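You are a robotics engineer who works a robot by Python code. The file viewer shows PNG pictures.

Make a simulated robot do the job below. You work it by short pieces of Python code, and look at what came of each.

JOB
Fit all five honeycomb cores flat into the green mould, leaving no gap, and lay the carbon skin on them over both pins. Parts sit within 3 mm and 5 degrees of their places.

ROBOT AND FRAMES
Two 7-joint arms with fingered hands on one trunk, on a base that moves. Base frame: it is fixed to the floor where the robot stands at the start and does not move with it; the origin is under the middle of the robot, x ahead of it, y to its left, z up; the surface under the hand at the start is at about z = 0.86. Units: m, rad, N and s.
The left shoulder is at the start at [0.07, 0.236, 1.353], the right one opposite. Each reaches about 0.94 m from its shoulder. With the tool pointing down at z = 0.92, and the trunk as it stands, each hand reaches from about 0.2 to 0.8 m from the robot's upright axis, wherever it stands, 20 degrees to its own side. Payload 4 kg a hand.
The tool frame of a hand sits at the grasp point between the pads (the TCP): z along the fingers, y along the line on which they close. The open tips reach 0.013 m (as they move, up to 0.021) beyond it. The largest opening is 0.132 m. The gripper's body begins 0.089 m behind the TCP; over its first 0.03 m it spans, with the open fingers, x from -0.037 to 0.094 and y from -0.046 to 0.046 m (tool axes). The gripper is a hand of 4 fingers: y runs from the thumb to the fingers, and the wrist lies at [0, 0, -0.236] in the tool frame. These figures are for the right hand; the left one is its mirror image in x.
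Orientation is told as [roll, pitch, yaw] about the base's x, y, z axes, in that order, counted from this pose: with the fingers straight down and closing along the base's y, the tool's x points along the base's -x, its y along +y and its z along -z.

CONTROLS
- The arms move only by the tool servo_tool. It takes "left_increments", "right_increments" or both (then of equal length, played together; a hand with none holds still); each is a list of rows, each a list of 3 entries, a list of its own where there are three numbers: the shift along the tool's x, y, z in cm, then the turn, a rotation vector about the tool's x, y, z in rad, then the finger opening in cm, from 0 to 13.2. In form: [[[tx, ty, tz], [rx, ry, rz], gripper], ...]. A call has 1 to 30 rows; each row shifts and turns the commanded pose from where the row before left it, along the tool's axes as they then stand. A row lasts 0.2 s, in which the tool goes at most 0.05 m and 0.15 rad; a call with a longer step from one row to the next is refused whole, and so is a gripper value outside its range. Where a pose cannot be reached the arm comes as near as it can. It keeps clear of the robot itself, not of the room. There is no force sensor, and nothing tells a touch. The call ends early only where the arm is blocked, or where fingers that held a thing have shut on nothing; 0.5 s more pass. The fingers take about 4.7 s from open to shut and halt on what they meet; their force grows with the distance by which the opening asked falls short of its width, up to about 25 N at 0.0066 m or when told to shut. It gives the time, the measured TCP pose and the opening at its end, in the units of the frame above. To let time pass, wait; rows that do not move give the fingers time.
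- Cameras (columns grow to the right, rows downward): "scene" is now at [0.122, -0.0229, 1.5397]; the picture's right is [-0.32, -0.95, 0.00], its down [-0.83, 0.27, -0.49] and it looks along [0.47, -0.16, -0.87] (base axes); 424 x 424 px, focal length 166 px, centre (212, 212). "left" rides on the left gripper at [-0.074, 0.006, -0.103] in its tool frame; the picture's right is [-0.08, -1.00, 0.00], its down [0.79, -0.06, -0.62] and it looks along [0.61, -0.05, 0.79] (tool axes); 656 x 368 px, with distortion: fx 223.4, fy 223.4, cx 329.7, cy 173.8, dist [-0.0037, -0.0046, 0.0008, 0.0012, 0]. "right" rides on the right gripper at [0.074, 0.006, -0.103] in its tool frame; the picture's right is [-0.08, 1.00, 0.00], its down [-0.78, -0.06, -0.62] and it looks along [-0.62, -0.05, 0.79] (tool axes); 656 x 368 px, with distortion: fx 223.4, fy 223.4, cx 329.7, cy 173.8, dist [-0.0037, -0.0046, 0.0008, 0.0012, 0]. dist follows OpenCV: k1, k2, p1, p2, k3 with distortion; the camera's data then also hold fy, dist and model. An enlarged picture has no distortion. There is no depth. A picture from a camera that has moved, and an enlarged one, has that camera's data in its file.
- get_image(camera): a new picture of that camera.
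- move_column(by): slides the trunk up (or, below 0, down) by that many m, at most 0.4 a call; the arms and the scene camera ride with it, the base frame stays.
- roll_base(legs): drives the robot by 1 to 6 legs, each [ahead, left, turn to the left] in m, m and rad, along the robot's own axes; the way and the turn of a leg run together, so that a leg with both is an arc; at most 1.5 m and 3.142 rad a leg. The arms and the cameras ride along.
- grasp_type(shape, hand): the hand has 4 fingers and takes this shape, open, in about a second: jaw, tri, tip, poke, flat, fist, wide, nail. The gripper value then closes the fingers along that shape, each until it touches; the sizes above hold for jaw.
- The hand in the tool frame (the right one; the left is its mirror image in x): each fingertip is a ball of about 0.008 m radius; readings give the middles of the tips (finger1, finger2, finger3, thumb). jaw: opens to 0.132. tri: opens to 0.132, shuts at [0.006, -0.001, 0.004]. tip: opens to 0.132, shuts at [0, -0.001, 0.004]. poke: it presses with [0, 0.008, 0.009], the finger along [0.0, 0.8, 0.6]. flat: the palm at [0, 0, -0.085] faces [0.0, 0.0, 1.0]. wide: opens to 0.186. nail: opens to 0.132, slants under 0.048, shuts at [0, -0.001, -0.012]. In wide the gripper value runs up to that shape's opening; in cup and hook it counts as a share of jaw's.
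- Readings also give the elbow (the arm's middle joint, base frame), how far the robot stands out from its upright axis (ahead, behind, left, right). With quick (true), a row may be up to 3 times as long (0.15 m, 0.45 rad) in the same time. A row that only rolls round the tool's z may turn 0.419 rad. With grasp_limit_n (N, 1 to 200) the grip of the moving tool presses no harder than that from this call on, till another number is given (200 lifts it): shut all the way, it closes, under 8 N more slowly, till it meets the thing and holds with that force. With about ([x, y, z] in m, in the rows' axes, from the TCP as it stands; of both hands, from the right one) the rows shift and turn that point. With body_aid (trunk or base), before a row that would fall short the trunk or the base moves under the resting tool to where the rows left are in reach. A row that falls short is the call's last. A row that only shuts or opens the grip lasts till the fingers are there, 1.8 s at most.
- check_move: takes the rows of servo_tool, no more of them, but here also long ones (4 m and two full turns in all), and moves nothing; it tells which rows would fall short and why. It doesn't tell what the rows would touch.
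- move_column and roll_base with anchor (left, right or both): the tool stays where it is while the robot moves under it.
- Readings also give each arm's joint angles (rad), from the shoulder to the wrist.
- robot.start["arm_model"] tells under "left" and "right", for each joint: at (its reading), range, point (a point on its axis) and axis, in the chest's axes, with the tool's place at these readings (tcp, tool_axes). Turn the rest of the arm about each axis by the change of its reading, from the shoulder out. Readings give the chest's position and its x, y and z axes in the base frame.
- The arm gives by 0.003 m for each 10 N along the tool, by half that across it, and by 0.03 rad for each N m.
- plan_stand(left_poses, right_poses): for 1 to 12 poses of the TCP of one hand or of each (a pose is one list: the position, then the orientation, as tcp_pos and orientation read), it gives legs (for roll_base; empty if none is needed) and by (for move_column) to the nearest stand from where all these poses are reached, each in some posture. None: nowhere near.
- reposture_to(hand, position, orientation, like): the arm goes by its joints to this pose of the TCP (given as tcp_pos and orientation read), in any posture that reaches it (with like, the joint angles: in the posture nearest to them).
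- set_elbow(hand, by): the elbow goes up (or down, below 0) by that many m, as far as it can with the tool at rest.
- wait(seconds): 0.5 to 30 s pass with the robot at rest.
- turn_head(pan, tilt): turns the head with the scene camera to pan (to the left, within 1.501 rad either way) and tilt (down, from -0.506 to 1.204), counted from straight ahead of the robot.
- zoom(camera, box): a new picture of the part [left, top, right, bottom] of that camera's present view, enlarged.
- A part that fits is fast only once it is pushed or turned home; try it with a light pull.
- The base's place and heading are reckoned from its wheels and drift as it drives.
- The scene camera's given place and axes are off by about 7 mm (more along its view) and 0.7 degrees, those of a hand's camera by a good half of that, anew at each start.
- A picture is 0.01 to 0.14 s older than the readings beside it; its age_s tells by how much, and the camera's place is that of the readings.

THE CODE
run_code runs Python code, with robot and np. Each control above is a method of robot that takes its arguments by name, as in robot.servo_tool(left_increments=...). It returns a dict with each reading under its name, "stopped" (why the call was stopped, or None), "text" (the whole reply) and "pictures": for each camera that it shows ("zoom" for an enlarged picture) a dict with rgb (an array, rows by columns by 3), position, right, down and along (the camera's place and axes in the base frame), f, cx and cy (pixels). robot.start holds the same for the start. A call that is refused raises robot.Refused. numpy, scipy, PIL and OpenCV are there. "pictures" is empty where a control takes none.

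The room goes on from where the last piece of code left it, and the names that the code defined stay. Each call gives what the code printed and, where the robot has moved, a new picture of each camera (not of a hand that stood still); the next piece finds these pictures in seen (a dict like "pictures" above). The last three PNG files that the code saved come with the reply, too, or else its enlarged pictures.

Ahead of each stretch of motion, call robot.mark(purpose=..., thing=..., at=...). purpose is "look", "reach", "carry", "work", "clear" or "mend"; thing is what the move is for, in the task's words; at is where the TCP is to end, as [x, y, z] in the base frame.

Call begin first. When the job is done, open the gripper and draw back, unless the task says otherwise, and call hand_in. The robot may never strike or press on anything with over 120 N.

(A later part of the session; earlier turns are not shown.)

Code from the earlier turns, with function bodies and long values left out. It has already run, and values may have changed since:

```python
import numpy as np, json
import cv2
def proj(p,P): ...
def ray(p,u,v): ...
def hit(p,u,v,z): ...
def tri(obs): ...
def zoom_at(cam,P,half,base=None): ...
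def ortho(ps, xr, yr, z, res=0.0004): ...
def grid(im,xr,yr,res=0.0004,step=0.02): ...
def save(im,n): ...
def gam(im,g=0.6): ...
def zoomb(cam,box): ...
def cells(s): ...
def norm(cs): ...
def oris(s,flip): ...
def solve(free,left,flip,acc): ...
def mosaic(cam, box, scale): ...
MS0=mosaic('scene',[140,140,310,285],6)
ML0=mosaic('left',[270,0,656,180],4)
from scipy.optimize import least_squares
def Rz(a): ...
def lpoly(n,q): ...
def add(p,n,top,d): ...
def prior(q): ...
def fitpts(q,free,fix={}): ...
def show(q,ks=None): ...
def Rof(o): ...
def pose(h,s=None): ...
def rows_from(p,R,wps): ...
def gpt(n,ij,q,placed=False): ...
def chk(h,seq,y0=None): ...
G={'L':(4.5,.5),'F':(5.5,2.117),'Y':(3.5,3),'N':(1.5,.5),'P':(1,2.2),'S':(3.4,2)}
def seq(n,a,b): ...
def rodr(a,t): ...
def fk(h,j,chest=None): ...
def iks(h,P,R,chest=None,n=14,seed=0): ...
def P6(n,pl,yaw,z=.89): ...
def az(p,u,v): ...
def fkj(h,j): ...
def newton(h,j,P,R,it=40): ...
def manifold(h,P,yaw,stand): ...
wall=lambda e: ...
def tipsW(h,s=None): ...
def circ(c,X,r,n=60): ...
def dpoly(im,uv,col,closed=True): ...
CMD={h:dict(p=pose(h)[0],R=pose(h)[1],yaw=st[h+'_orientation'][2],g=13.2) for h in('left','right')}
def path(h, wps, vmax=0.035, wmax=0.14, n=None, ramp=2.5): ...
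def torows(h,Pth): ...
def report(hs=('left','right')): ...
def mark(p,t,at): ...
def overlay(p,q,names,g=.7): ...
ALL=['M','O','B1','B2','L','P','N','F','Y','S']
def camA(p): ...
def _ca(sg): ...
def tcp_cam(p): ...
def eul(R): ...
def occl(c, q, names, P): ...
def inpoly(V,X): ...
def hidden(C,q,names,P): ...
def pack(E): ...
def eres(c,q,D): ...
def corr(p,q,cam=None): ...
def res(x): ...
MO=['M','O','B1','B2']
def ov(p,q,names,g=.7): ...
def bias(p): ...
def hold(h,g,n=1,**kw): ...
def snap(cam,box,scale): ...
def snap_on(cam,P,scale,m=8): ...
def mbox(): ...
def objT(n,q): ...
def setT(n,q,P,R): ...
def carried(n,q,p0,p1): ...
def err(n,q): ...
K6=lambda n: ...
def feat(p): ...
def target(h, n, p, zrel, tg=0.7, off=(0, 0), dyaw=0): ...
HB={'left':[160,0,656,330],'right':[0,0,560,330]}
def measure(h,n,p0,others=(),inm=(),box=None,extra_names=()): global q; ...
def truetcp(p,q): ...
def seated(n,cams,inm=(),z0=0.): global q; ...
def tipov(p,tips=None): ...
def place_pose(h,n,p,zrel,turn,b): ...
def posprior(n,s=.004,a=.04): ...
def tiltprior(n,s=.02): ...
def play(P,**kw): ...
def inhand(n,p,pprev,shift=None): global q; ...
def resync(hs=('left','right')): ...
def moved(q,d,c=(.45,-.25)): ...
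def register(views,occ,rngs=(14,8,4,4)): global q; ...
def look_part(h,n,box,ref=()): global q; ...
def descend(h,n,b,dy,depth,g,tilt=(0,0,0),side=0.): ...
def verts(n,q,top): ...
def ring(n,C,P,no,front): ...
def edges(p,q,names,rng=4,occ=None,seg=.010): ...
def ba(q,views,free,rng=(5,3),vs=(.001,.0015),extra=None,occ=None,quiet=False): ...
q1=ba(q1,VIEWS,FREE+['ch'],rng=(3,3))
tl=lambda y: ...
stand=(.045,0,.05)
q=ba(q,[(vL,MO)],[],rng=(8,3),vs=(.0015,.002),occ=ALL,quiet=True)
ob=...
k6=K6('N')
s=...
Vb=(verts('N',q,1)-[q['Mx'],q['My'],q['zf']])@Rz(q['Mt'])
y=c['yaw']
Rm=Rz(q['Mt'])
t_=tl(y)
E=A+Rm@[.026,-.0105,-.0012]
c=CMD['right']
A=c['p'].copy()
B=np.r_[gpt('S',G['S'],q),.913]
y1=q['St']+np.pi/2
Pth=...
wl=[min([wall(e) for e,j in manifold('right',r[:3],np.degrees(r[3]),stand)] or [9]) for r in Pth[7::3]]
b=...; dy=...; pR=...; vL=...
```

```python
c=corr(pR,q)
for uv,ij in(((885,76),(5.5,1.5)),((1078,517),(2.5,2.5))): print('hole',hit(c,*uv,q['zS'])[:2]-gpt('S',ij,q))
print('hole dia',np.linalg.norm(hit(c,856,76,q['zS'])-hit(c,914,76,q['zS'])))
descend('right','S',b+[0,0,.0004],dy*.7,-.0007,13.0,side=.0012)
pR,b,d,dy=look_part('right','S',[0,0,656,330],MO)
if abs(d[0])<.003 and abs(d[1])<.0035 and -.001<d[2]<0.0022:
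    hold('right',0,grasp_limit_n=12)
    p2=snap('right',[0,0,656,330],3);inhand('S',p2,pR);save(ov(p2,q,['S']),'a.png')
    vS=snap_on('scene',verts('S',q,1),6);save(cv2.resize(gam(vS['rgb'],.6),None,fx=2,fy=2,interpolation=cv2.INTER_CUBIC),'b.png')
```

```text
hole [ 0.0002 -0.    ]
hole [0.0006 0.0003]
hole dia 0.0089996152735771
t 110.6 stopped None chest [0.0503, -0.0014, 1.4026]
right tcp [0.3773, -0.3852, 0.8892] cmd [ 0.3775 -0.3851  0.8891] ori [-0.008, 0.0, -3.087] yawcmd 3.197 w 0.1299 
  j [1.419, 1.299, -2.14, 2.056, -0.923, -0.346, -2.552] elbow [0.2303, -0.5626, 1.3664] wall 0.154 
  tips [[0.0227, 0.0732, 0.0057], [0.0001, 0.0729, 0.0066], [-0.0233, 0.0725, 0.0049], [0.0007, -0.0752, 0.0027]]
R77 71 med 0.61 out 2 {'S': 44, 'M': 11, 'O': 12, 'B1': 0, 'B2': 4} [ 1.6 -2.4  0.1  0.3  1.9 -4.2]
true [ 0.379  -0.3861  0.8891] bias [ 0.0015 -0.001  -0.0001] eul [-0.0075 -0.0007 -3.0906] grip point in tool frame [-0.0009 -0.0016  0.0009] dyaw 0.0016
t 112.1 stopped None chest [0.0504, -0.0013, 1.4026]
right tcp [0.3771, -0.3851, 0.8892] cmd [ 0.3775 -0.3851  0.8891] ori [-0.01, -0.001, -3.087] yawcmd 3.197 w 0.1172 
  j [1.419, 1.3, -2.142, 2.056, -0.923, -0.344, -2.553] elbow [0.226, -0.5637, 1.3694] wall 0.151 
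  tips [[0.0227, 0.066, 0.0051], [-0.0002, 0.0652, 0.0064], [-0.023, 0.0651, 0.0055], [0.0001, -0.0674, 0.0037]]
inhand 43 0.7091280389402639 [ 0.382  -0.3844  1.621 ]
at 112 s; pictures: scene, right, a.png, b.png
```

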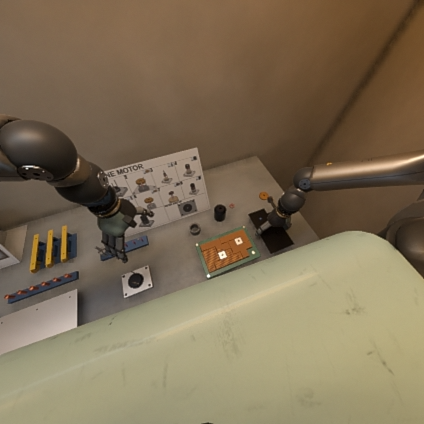

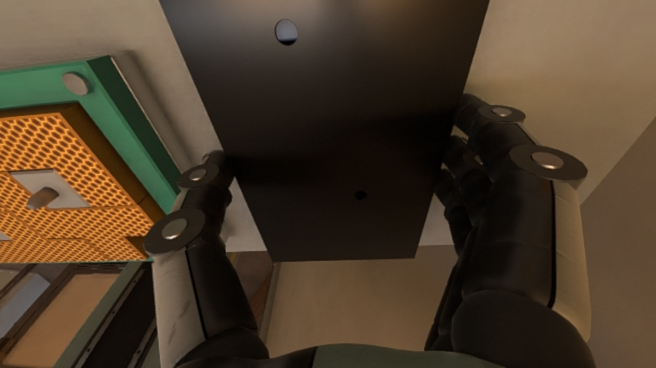

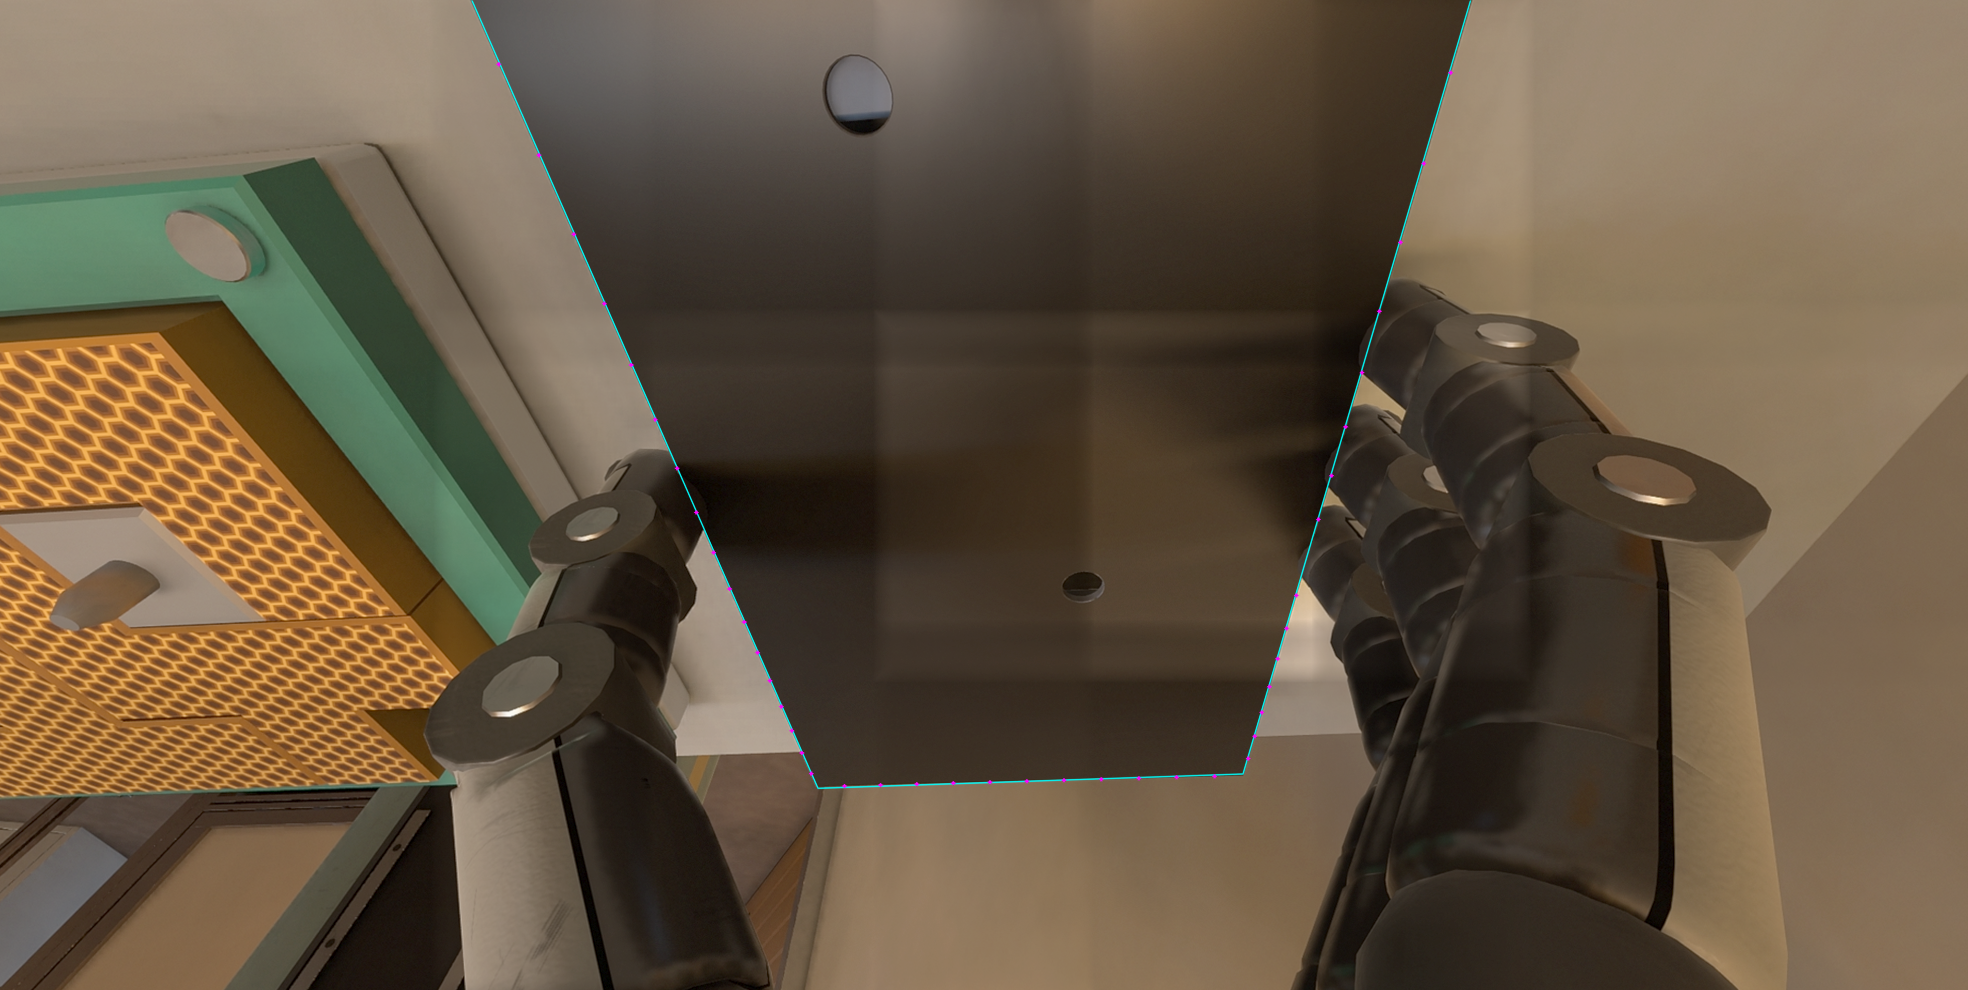

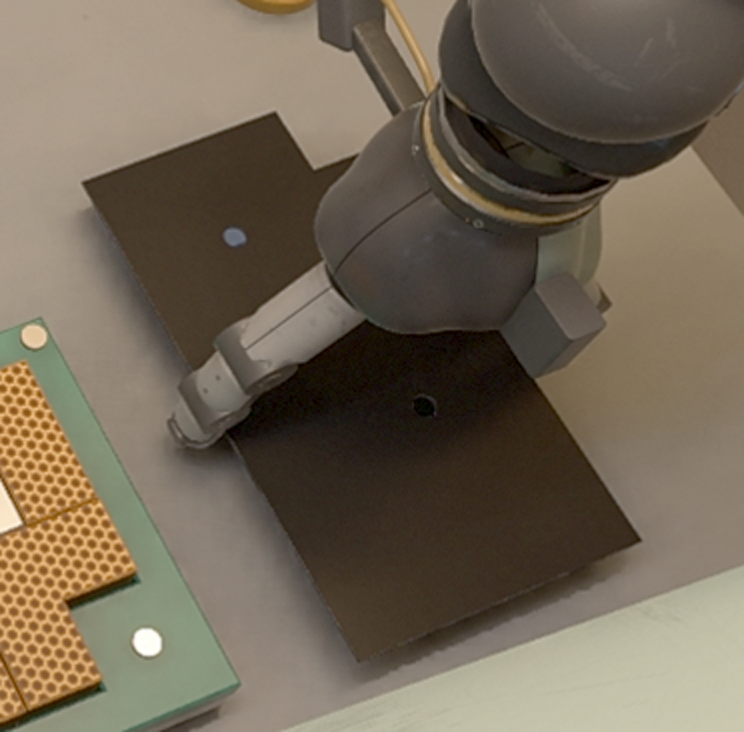

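```python
B,y1=place_pose('right','S',p2,.039,-1.57,np.array([0,-.0003,0]));print(B,y1)
assert np.linalg.norm(B-[.35,-.157,.917])<.012 and abs(y1-1.62)<.05
c=CMD['right'];A=c['p'].copy();y0=c['yaw'];y1-=.005
mark('carry','carbon skin',B)
if play({'right':path('right',[(A+[-.002,.002,.04],y0-.02,0),([.355,-.265,.94],(y0+y1)/2,0),(B+[0,-.003,.014],y1+.03,0),(B,y1,0)],vmax=.016,wmax=.11)}):
    P_,R_=objT('S',q);setT('S',q,P_,R_);HB['right']=[0,0,656,330]
    pR=measure('right','S',p2,['left','scene'],inm=list('LPFYN'))
```

```text
[ 0.3482 -0.1569  0.9166] 1.6256867778054402
t 117.5 stopped None chest [0.0508, 0.0004, 1.4012]
right tcp [0.3476, -0.1554, 0.9171] cmd [ 0.3482 -0.1569  0.9166] ori [-0.001, -0.003, 1.619] yawcmd 1.621 w 0.1158 
  j [1.311, 0.644, -1.972, 2.251, -1.25, -0.511, -0.058] elbow [0.396, -0.4215, 1.3155] wall 0.358 
  tips [[0.0227, 0.066, 0.0051], [-0.0002, 0.0652, 0.0064], [-0.023, 0.0651, 0.0055], [0.0001, -0.0674, 0.0037]]
R80 42 med 0.16 out 1 {'M': 0, 'O': 0, 'B1': 0, 'B2': 0, 'S': 42} [-1.   0.6 -0.4  1.5  0.3 -1.6]
L81 101 med 0.20 out 5 {'M': 27, 'O': 23, 'B1': 0, 'B2': 0, 'S': 51} [-0.7 -1.5 -1.  -1.4 -1.3 -0.1]
S82 74 med 1.24 out 26 {'M': 2, 'O': 29, 'B1': 0, 'B2': 3, 'S': 40} [ 0.6 -0.4 -0.6 -0.5 -0.3 -0.2]
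Sx 0.3491±0.0001; Sy -0.1595±0.0003; Sz 0.9137±0.0004; Sa 0.0013±0.0014; Sb 0.0112±0.0023; St 0.0447±0.0011
S off (mm, mould axes) [-0.85  0.69 39.03] yaw -0.0052 tilt 0.0013 0.0112 bottom corners z [38.6 38.2 39.2 39.2 39.6 39.9]
true tcp [ 0.3471 -0.1558  0.9162] minus cmd [-0.0011  0.0011 -0.0004]
at 118 s; pictures: scene, right, a.png, b.png, c.png
```

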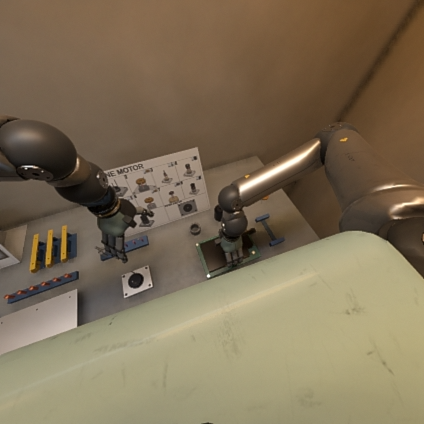

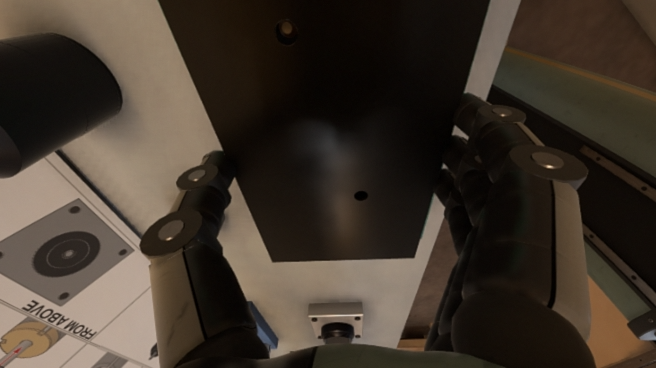

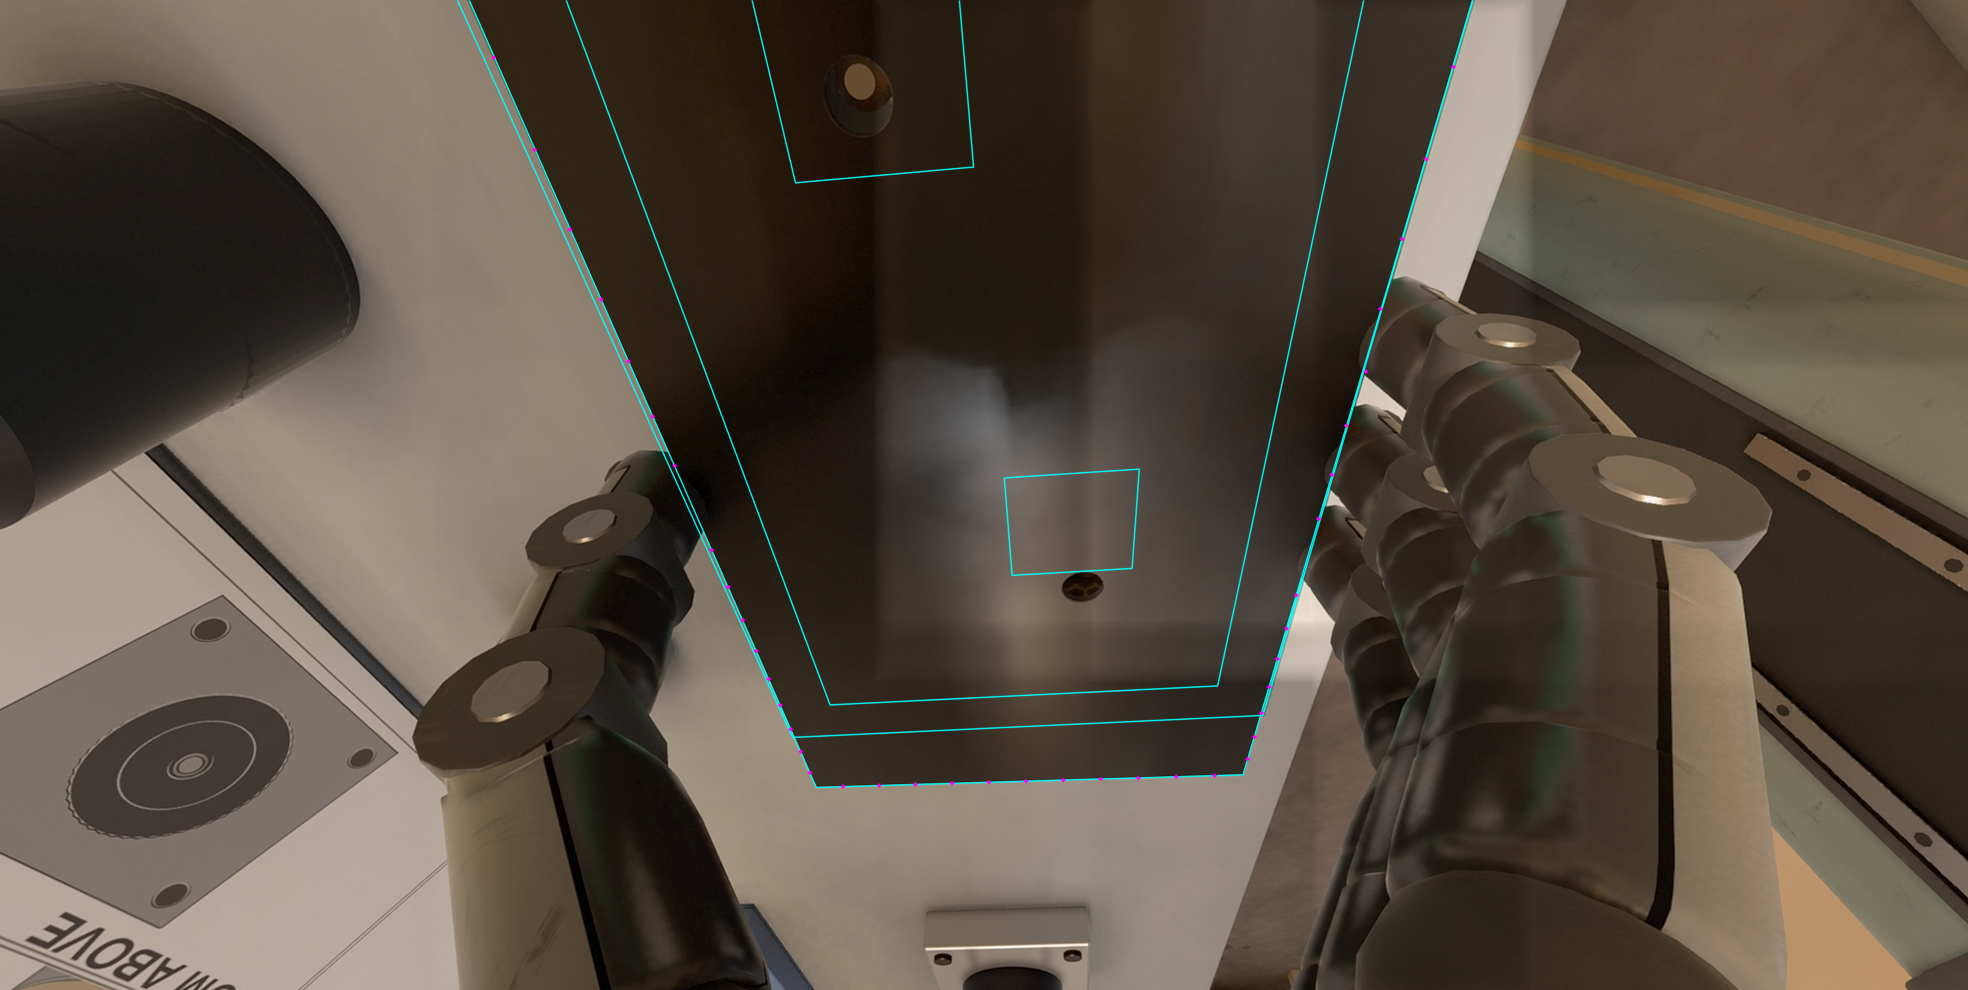

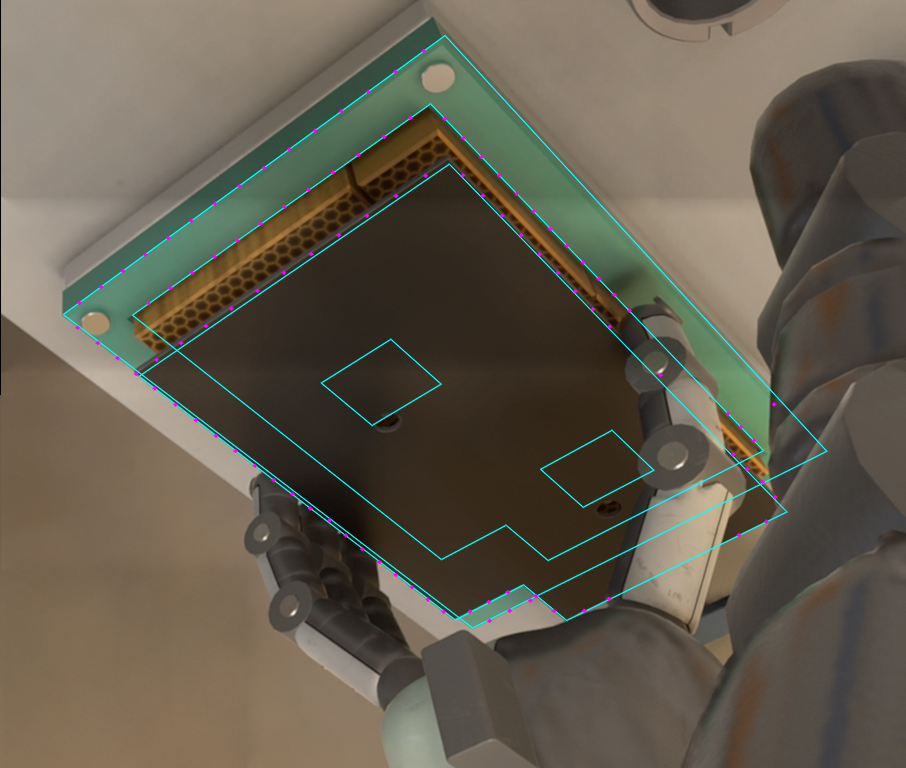

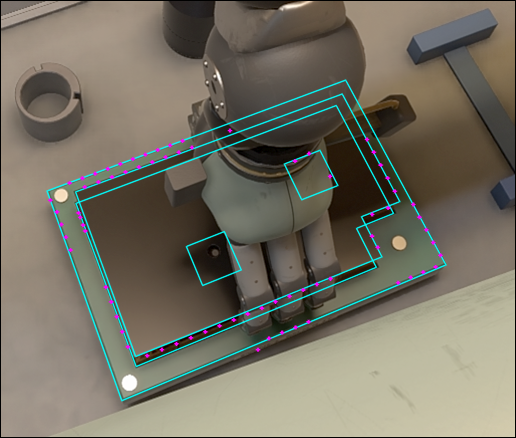

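```python
c=corr(pR,q);zt_=q['Sz']+.002
zp=np.mean([tri([(corr(MS0,q1),478,600),(corr(ML0,q1),802,529)])[0][2],tri([(corr(MS0,q1),581,517),(corr(ML0,q1),1096,456)])[0][2]]);print('pin top',zp)
H=hit(c,858.5,95.5,zt_);Pn=hit(c,859.5,81,zp);print('hole2 - pin2',Rz(-q['Mt'])@(H-Pn))
for ij in((5.5,1.5),(2.5,2.5)): print('model',ij,gpt('S',ij,q)-gpt('S',ij,q,1))
b0=robot.get_image(camera='scene')['pictures']['scene'];z=zoom_at('scene',np.r_[gpt('S',(2.5,2.5),q),zt_],18,b0)
save(gam(cv2.resize(z['rgb'],None,fx=2,fy=2,interpolation=cv2.INTER_CUBIC),.5),'a.png')
```

```text
pin top 0.9091208790245309
hole2 - pin2 [-0.0007  0.001   0.0066]
model (5.5, 1.5) [-0.0012  0.0006]
model (2.5, 2.5) [-0.0007  0.0007]
at 118 s; pictures: a.png
```

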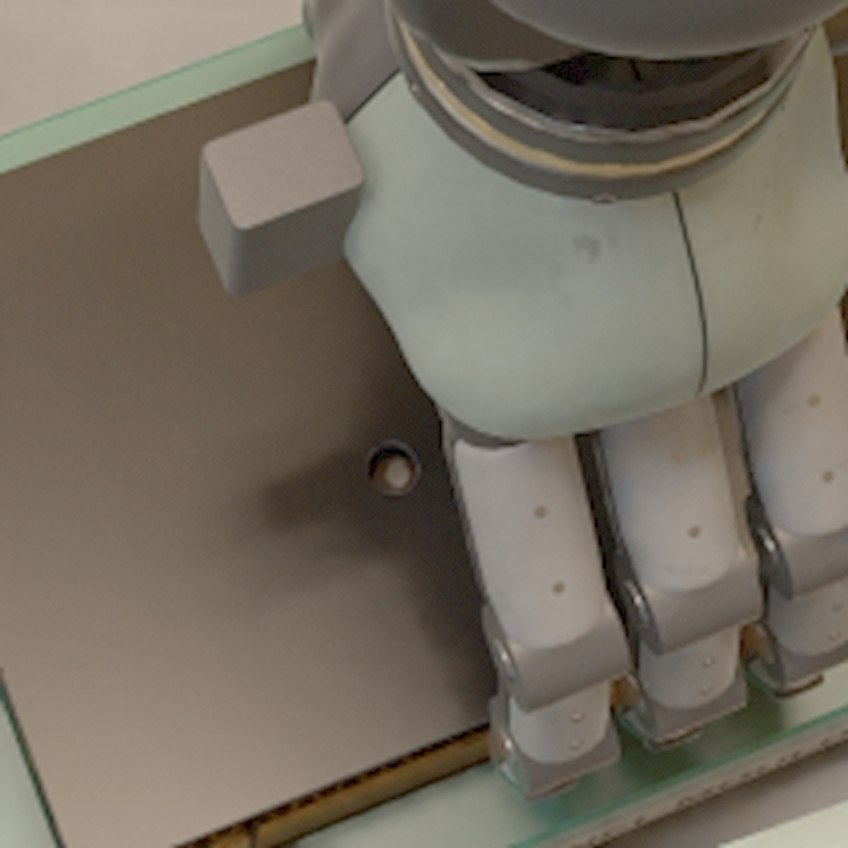

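```python
w1=target('right','S',pR,.0365,tg=.3,off=(-.0001,-.0001),dyaw=-.001);w=target('right','S',pR,.0243,tg=.3,off=(-.0001,-.0001),dyaw=-.001)
mark('carry','carbon skin',w[0])
play({'right':path('right',[w1,w],vmax=.0025,ramp=2)})
pR=measure('right','S',pR,['left','scene'],inm=list('LPFYN'))
```

```text
t 119.2 stopped None chest [0.0506, 0.0003, 1.4012]
right tcp [0.3493, -0.1571, 0.9022] cmd [ 0.349  -0.1576  0.9019] ori [-0.001, -0.003, 1.62] yawcmd 1.625 w 0.1158 
  j [1.279, 0.646, -1.983, 2.213, -1.218, -0.536, -0.105] elbow [0.3916, -0.4217, 1.3056] wall 0.355 
  tips [[0.0227, 0.066, 0.0051], [-0.0002, 0.0652, 0.0064], [-0.023, 0.0651, 0.0055], [0.0001, -0.0674, 0.0037]]
R83 66 med 0.13 out 0 {'M': 0, 'O': 24, 'B1': 0, 'B2': 0, 'S': 42} [-0.4  0.5 -0.2  0.6 -0.3 -2.8]
L84 108 med 0.22 out 12 {'M': 26, 'O': 33, 'B1': 1, 'B2': 0, 'S': 48} [ 0.  -1.3 -0.7 -1.7 -1.5 -0.2]
S85 64 med 0.71 out 6 {'M': 3, 'O': 34, 'B1': 0, 'B2': 1, 'S': 26} [-0.   0.3  1.2  0.2 -0.5 -1. ]
Sx 0.3503±0.0001; Sy -0.1601±0.0002; Sz 0.8997±0.0001; Sa 0.0012±0.0013; Sb 0.0118±0.0021; St 0.0466±0.0009
S off (mm, mould axes) [ 0.35  0.04 24.98] yaw -0.0034 tilt 0.0012 0.0118 bottom corners z [24.5 24.1 25.1 25.2 25.5 25.9]
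true tcp [ 0.3485 -0.1564  0.9021] minus cmd [-0.0005  0.0012  0.0002]
at 119 s; pictures: scene, right, a.png, b.png, c.png
```

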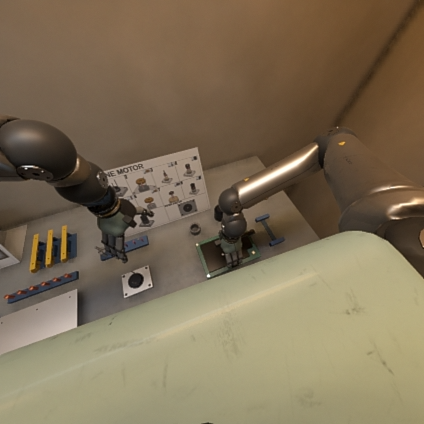

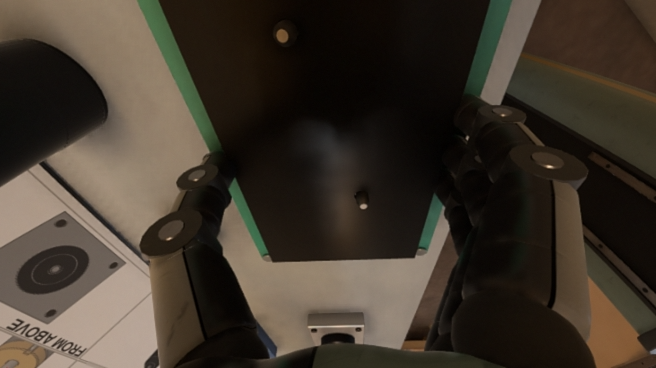

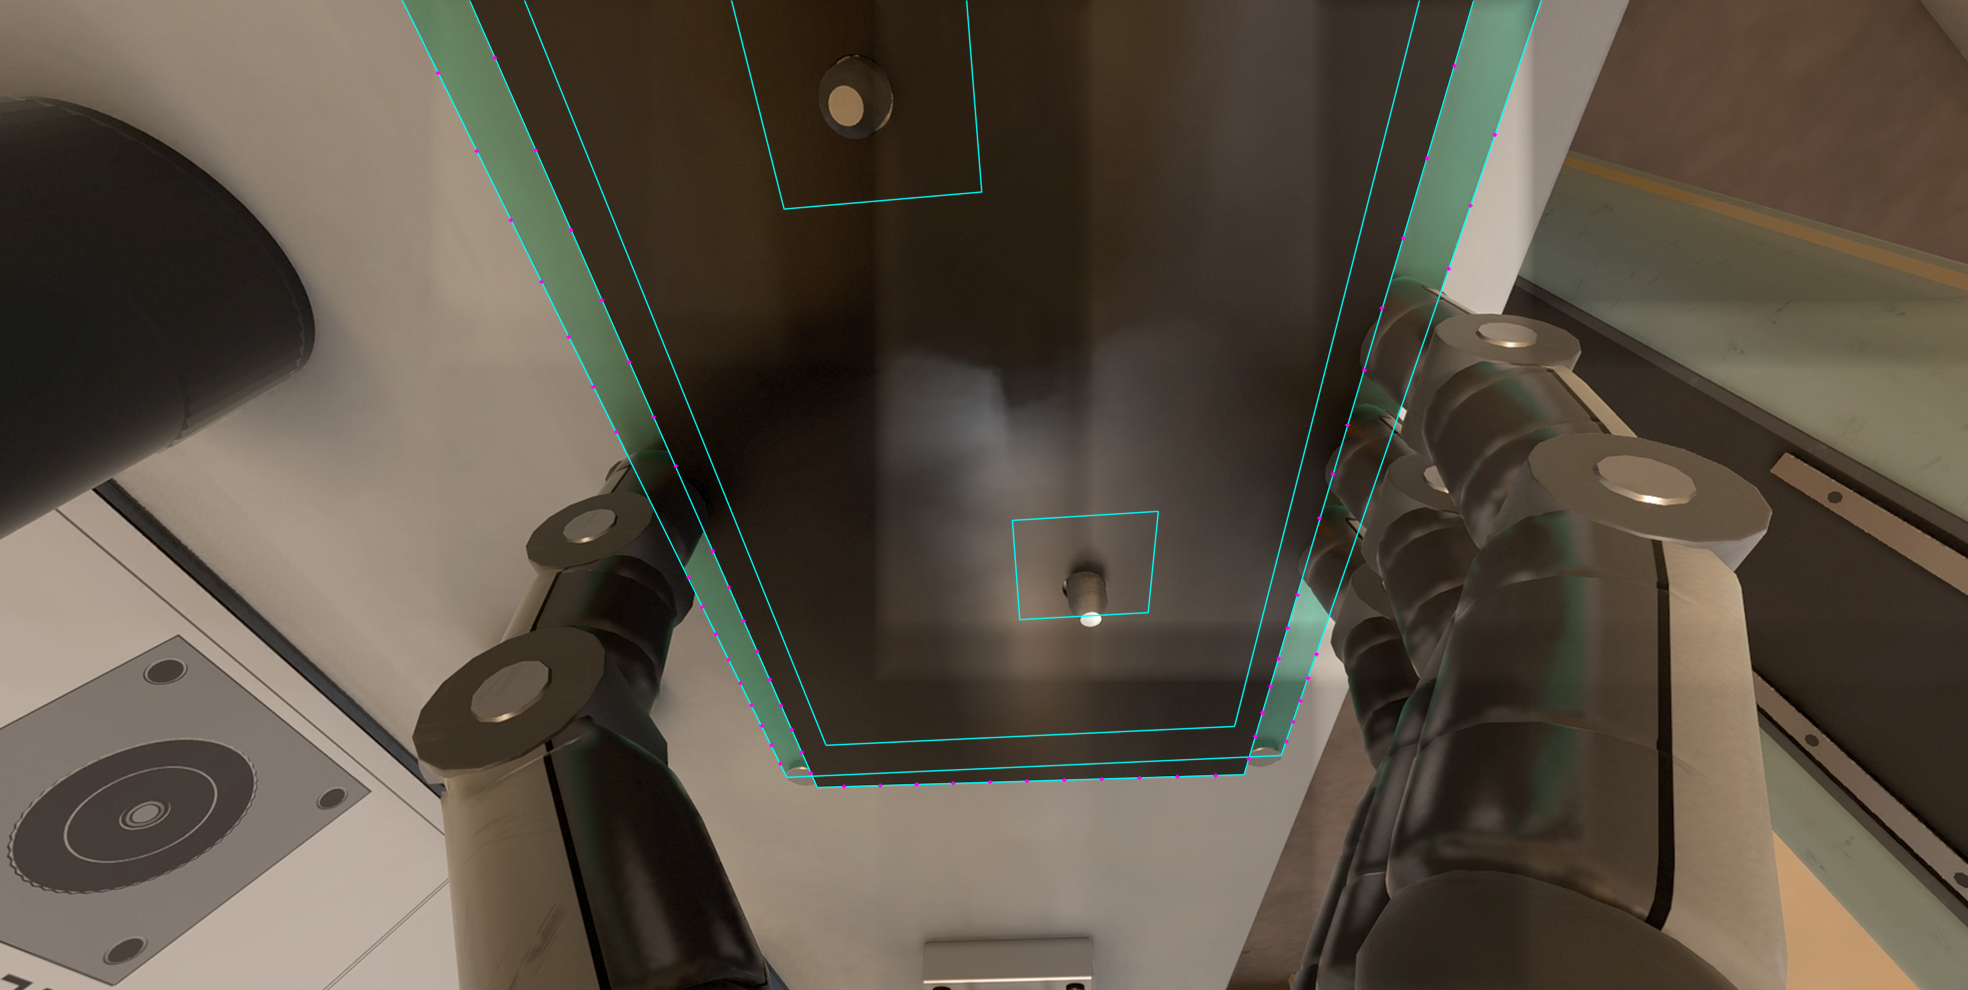

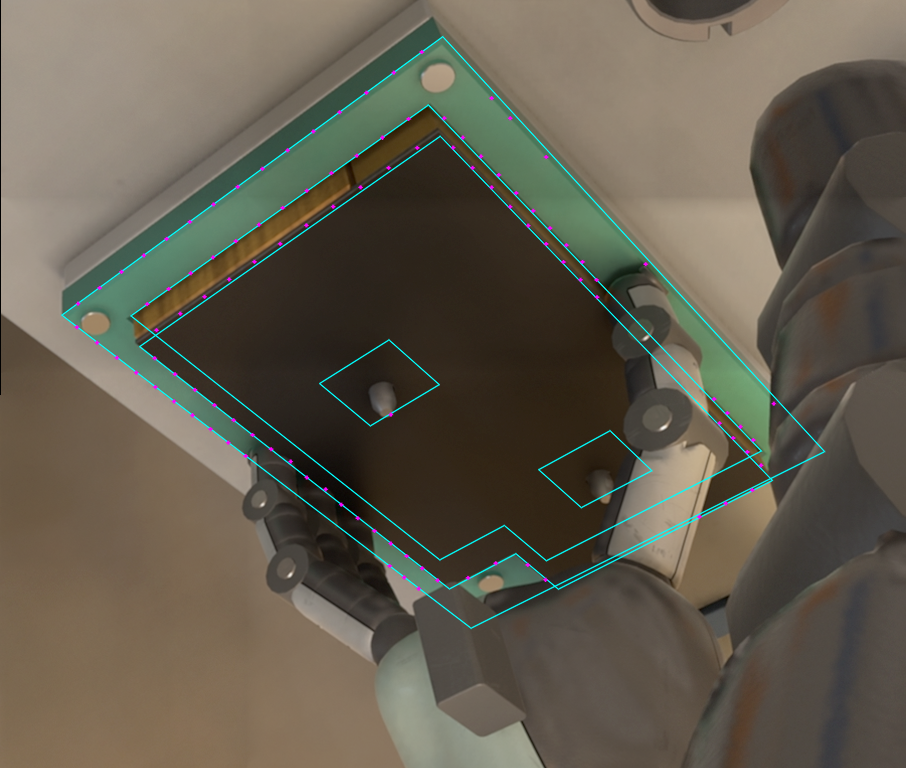

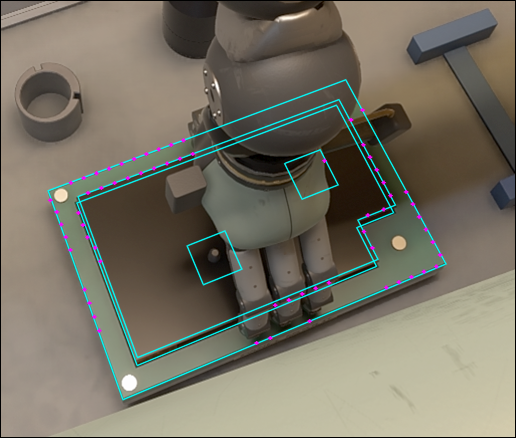

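```python
mark('clear','carbon skin',CMD['right']['p'])
hold('right',13.2)
pR=seated('S',[('right',),'left'],inm=list('LPFYN'),z0=.0235)
b0=robot.get_image(camera='left')['pictures']['left'];z=zoom_at('left',np.r_[gpt('S',(1,2),q),.897],30,b0)
save(gam(cv2.resize(z['rgb'],None,fx=2,fy=2,interpolation=cv2.INTER_CUBIC),.6),'a.png')
```

```text
t 120.6 stopped None chest [0.0507, 0.0004, 1.4012]
right tcp [0.3485, -0.1565, 0.9012] cmd [ 0.349  -0.1576  0.9019] ori [-0.001, -0.003, 1.619] yawcmd 1.625 w 0.132 
  j [1.279, 0.644, -1.983, 2.211, -1.216, -0.538, -0.106] elbow [0.3916, -0.4217, 1.3056] wall 0.355 
  tips [[0.0225, 0.0738, 0.0053], [0.0006, 0.0738, 0.0057], [-0.0234, 0.0738, 0.005], [-0.0005, -0.076, 0.0032]]
R86 75 med 0.19 out 1 {'M': 0, 'O': 32, 'B1': 0, 'B2': 0, 'S': 43} [-0.6  0.  -0.3  1.2  0.1 -3.8]
L87 110 med 0.36 out 16 {'M': 27, 'O': 34, 'B1': 0, 'B2': 0, 'S': 49} [-0.  -1.3 -0.7 -1.7 -1.4 -0.1]
Sx 0.3502±0.0001; Sy -0.1598±0.0002; Sz 0.8991±0.0001; Sa 0.0018±0.0014; Sb 0.0019±0.0021; St 0.0462±0.0009
S off (mm, mould axes) [ 0.25  0.29 24.42] yaw -0.0038 tilt 0.0018 0.0019 bottom corners z [24.5 24.1 24.3 24.3 24.4 24.7]
at 121 s; pictures: scene, right, b.png, a.png
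```

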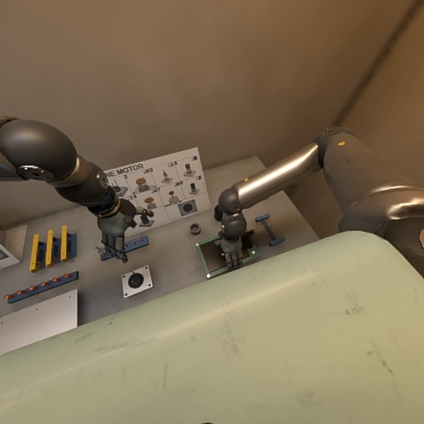

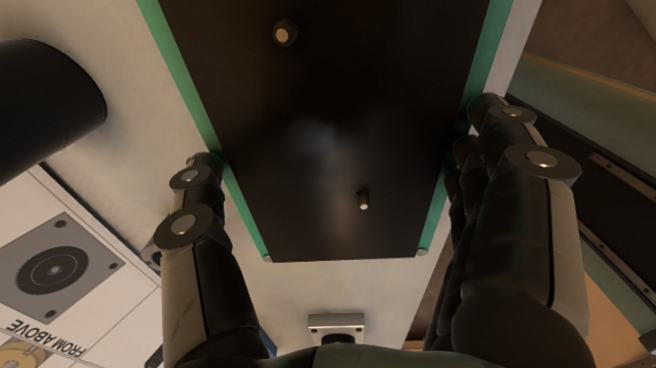

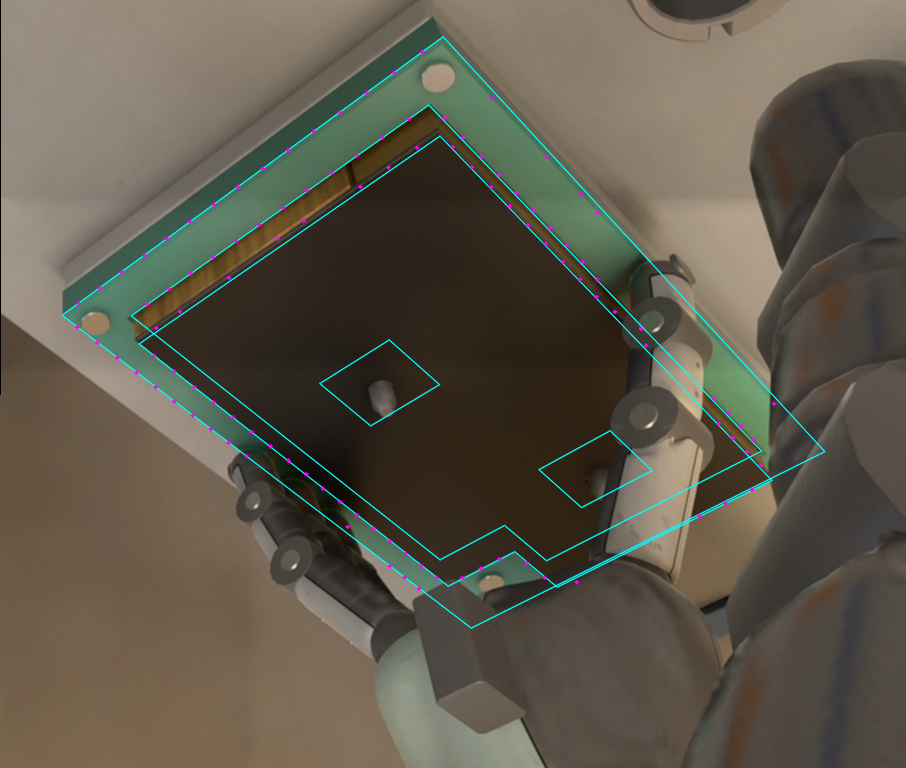

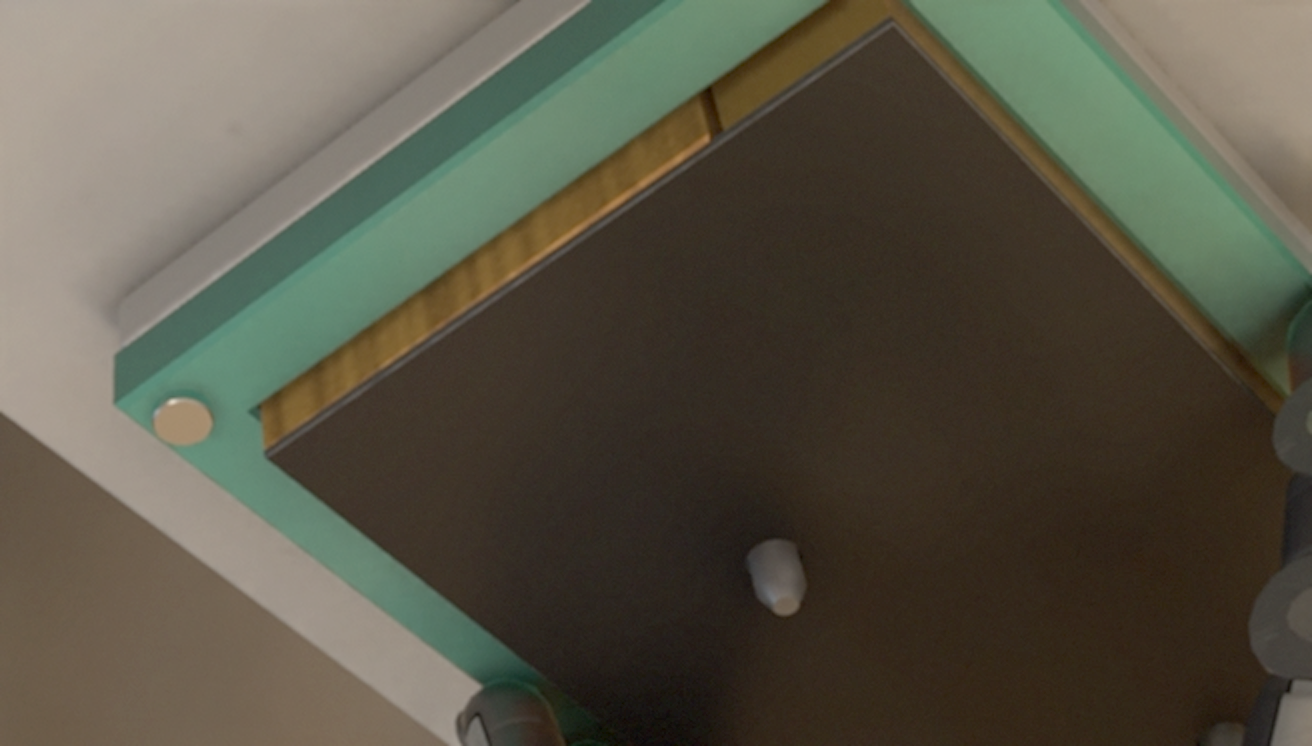

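```python
c=CMD['right'];A=c['p'].copy();B=np.array([.46,-.29,1.06])
mark('clear','carbon skin',B)
play({'right':path('right',[(A+[0,0,.04],c['yaw'],13.2),(B,c['yaw'],13.2)],vmax=.025)})
vS=snap('scene',[150,165,310,290],6);vL=snap_on('left',mbox(),6)
save(gam(vS['rgb'],.7),'a.png');save(gam(vL['rgb'],.7),'b.png')
c=corr(vS,q)
for nme,P in(('cylinder',[.5257,-.1858,.9437]),('ring',[.4878,-.0524,.9029])): print(nme,proj(c,P))
```

```text
t 124.2 stopped None chest [0.0508, -0.0004, 1.4038]
right tcp [0.4606, -0.2903, 1.058] cmd [ 0.46 -0.29  1.06] ori [-0.001, -0.003, 1.619] yawcmd 1.625 w 0.132 
  j [1.878, 1.026, -2.056, 2.194, -1.297, -0.003, -0.496] elbow [0.312, -0.5196, 1.4495] wall 0.231 
  tips [[0.0225, 0.0738, 0.0053], [0.0006, 0.0738, 0.0057], [-0.0234, 0.0738, 0.005], [-0.0005, -0.076, 0.0032]]
cylinder [418.1749 258.7251]
ring [266.2665 376.1056]
at 124 s; pictures: scene, right, a.png, b.png
```

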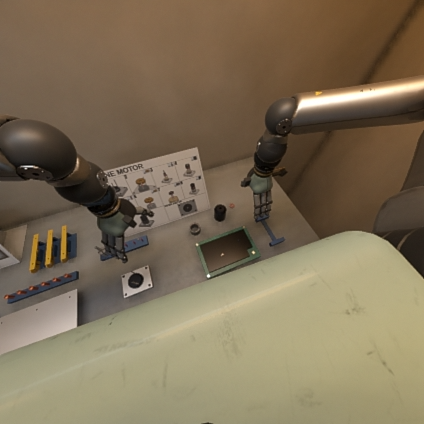

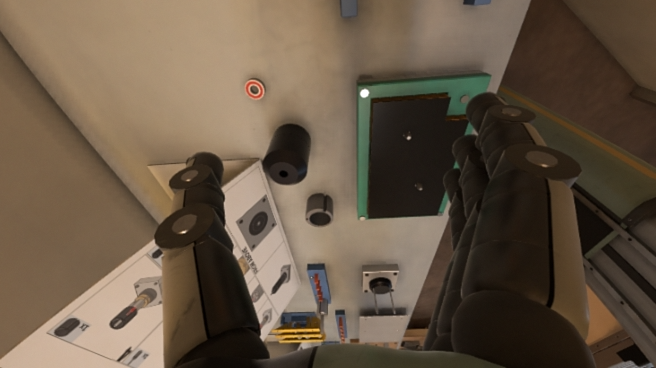

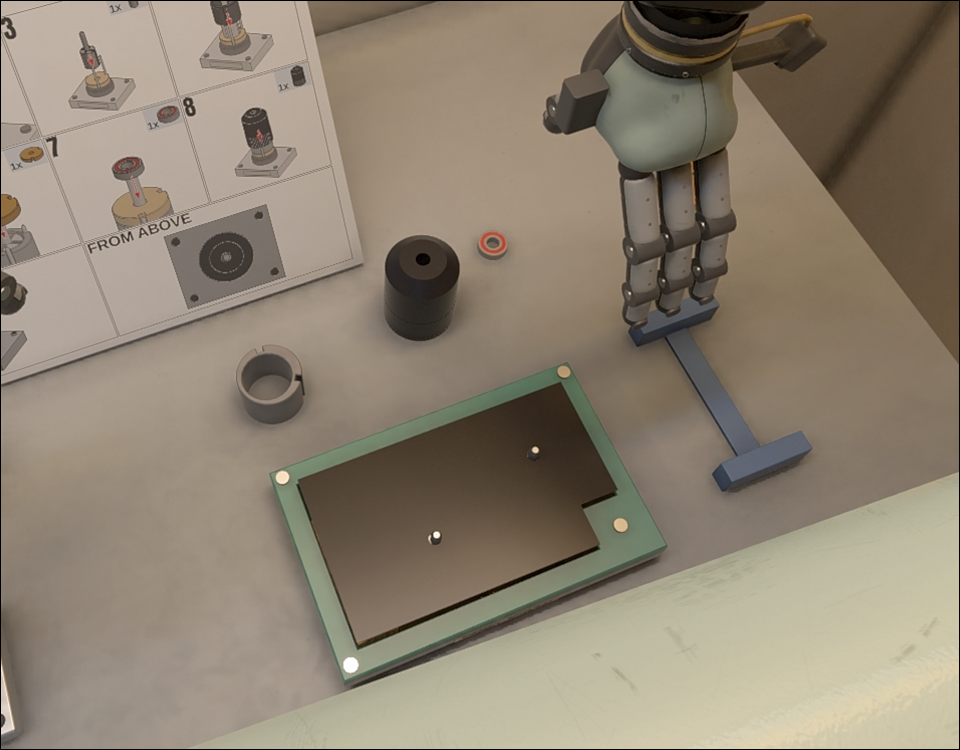

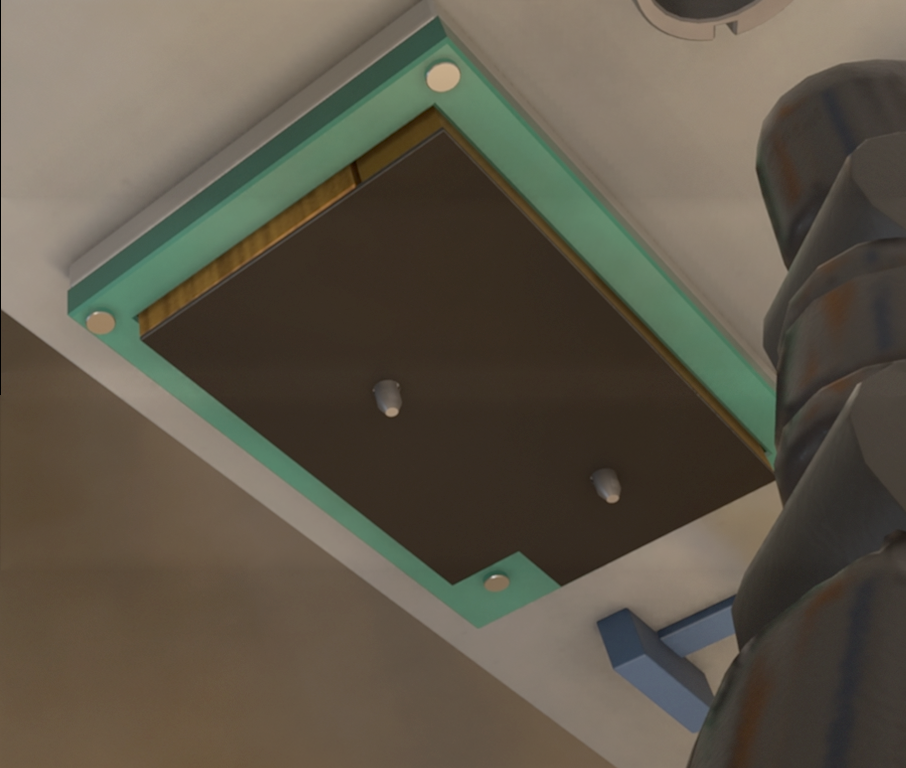

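Request:
hand_in()

```text
Handed in.
```

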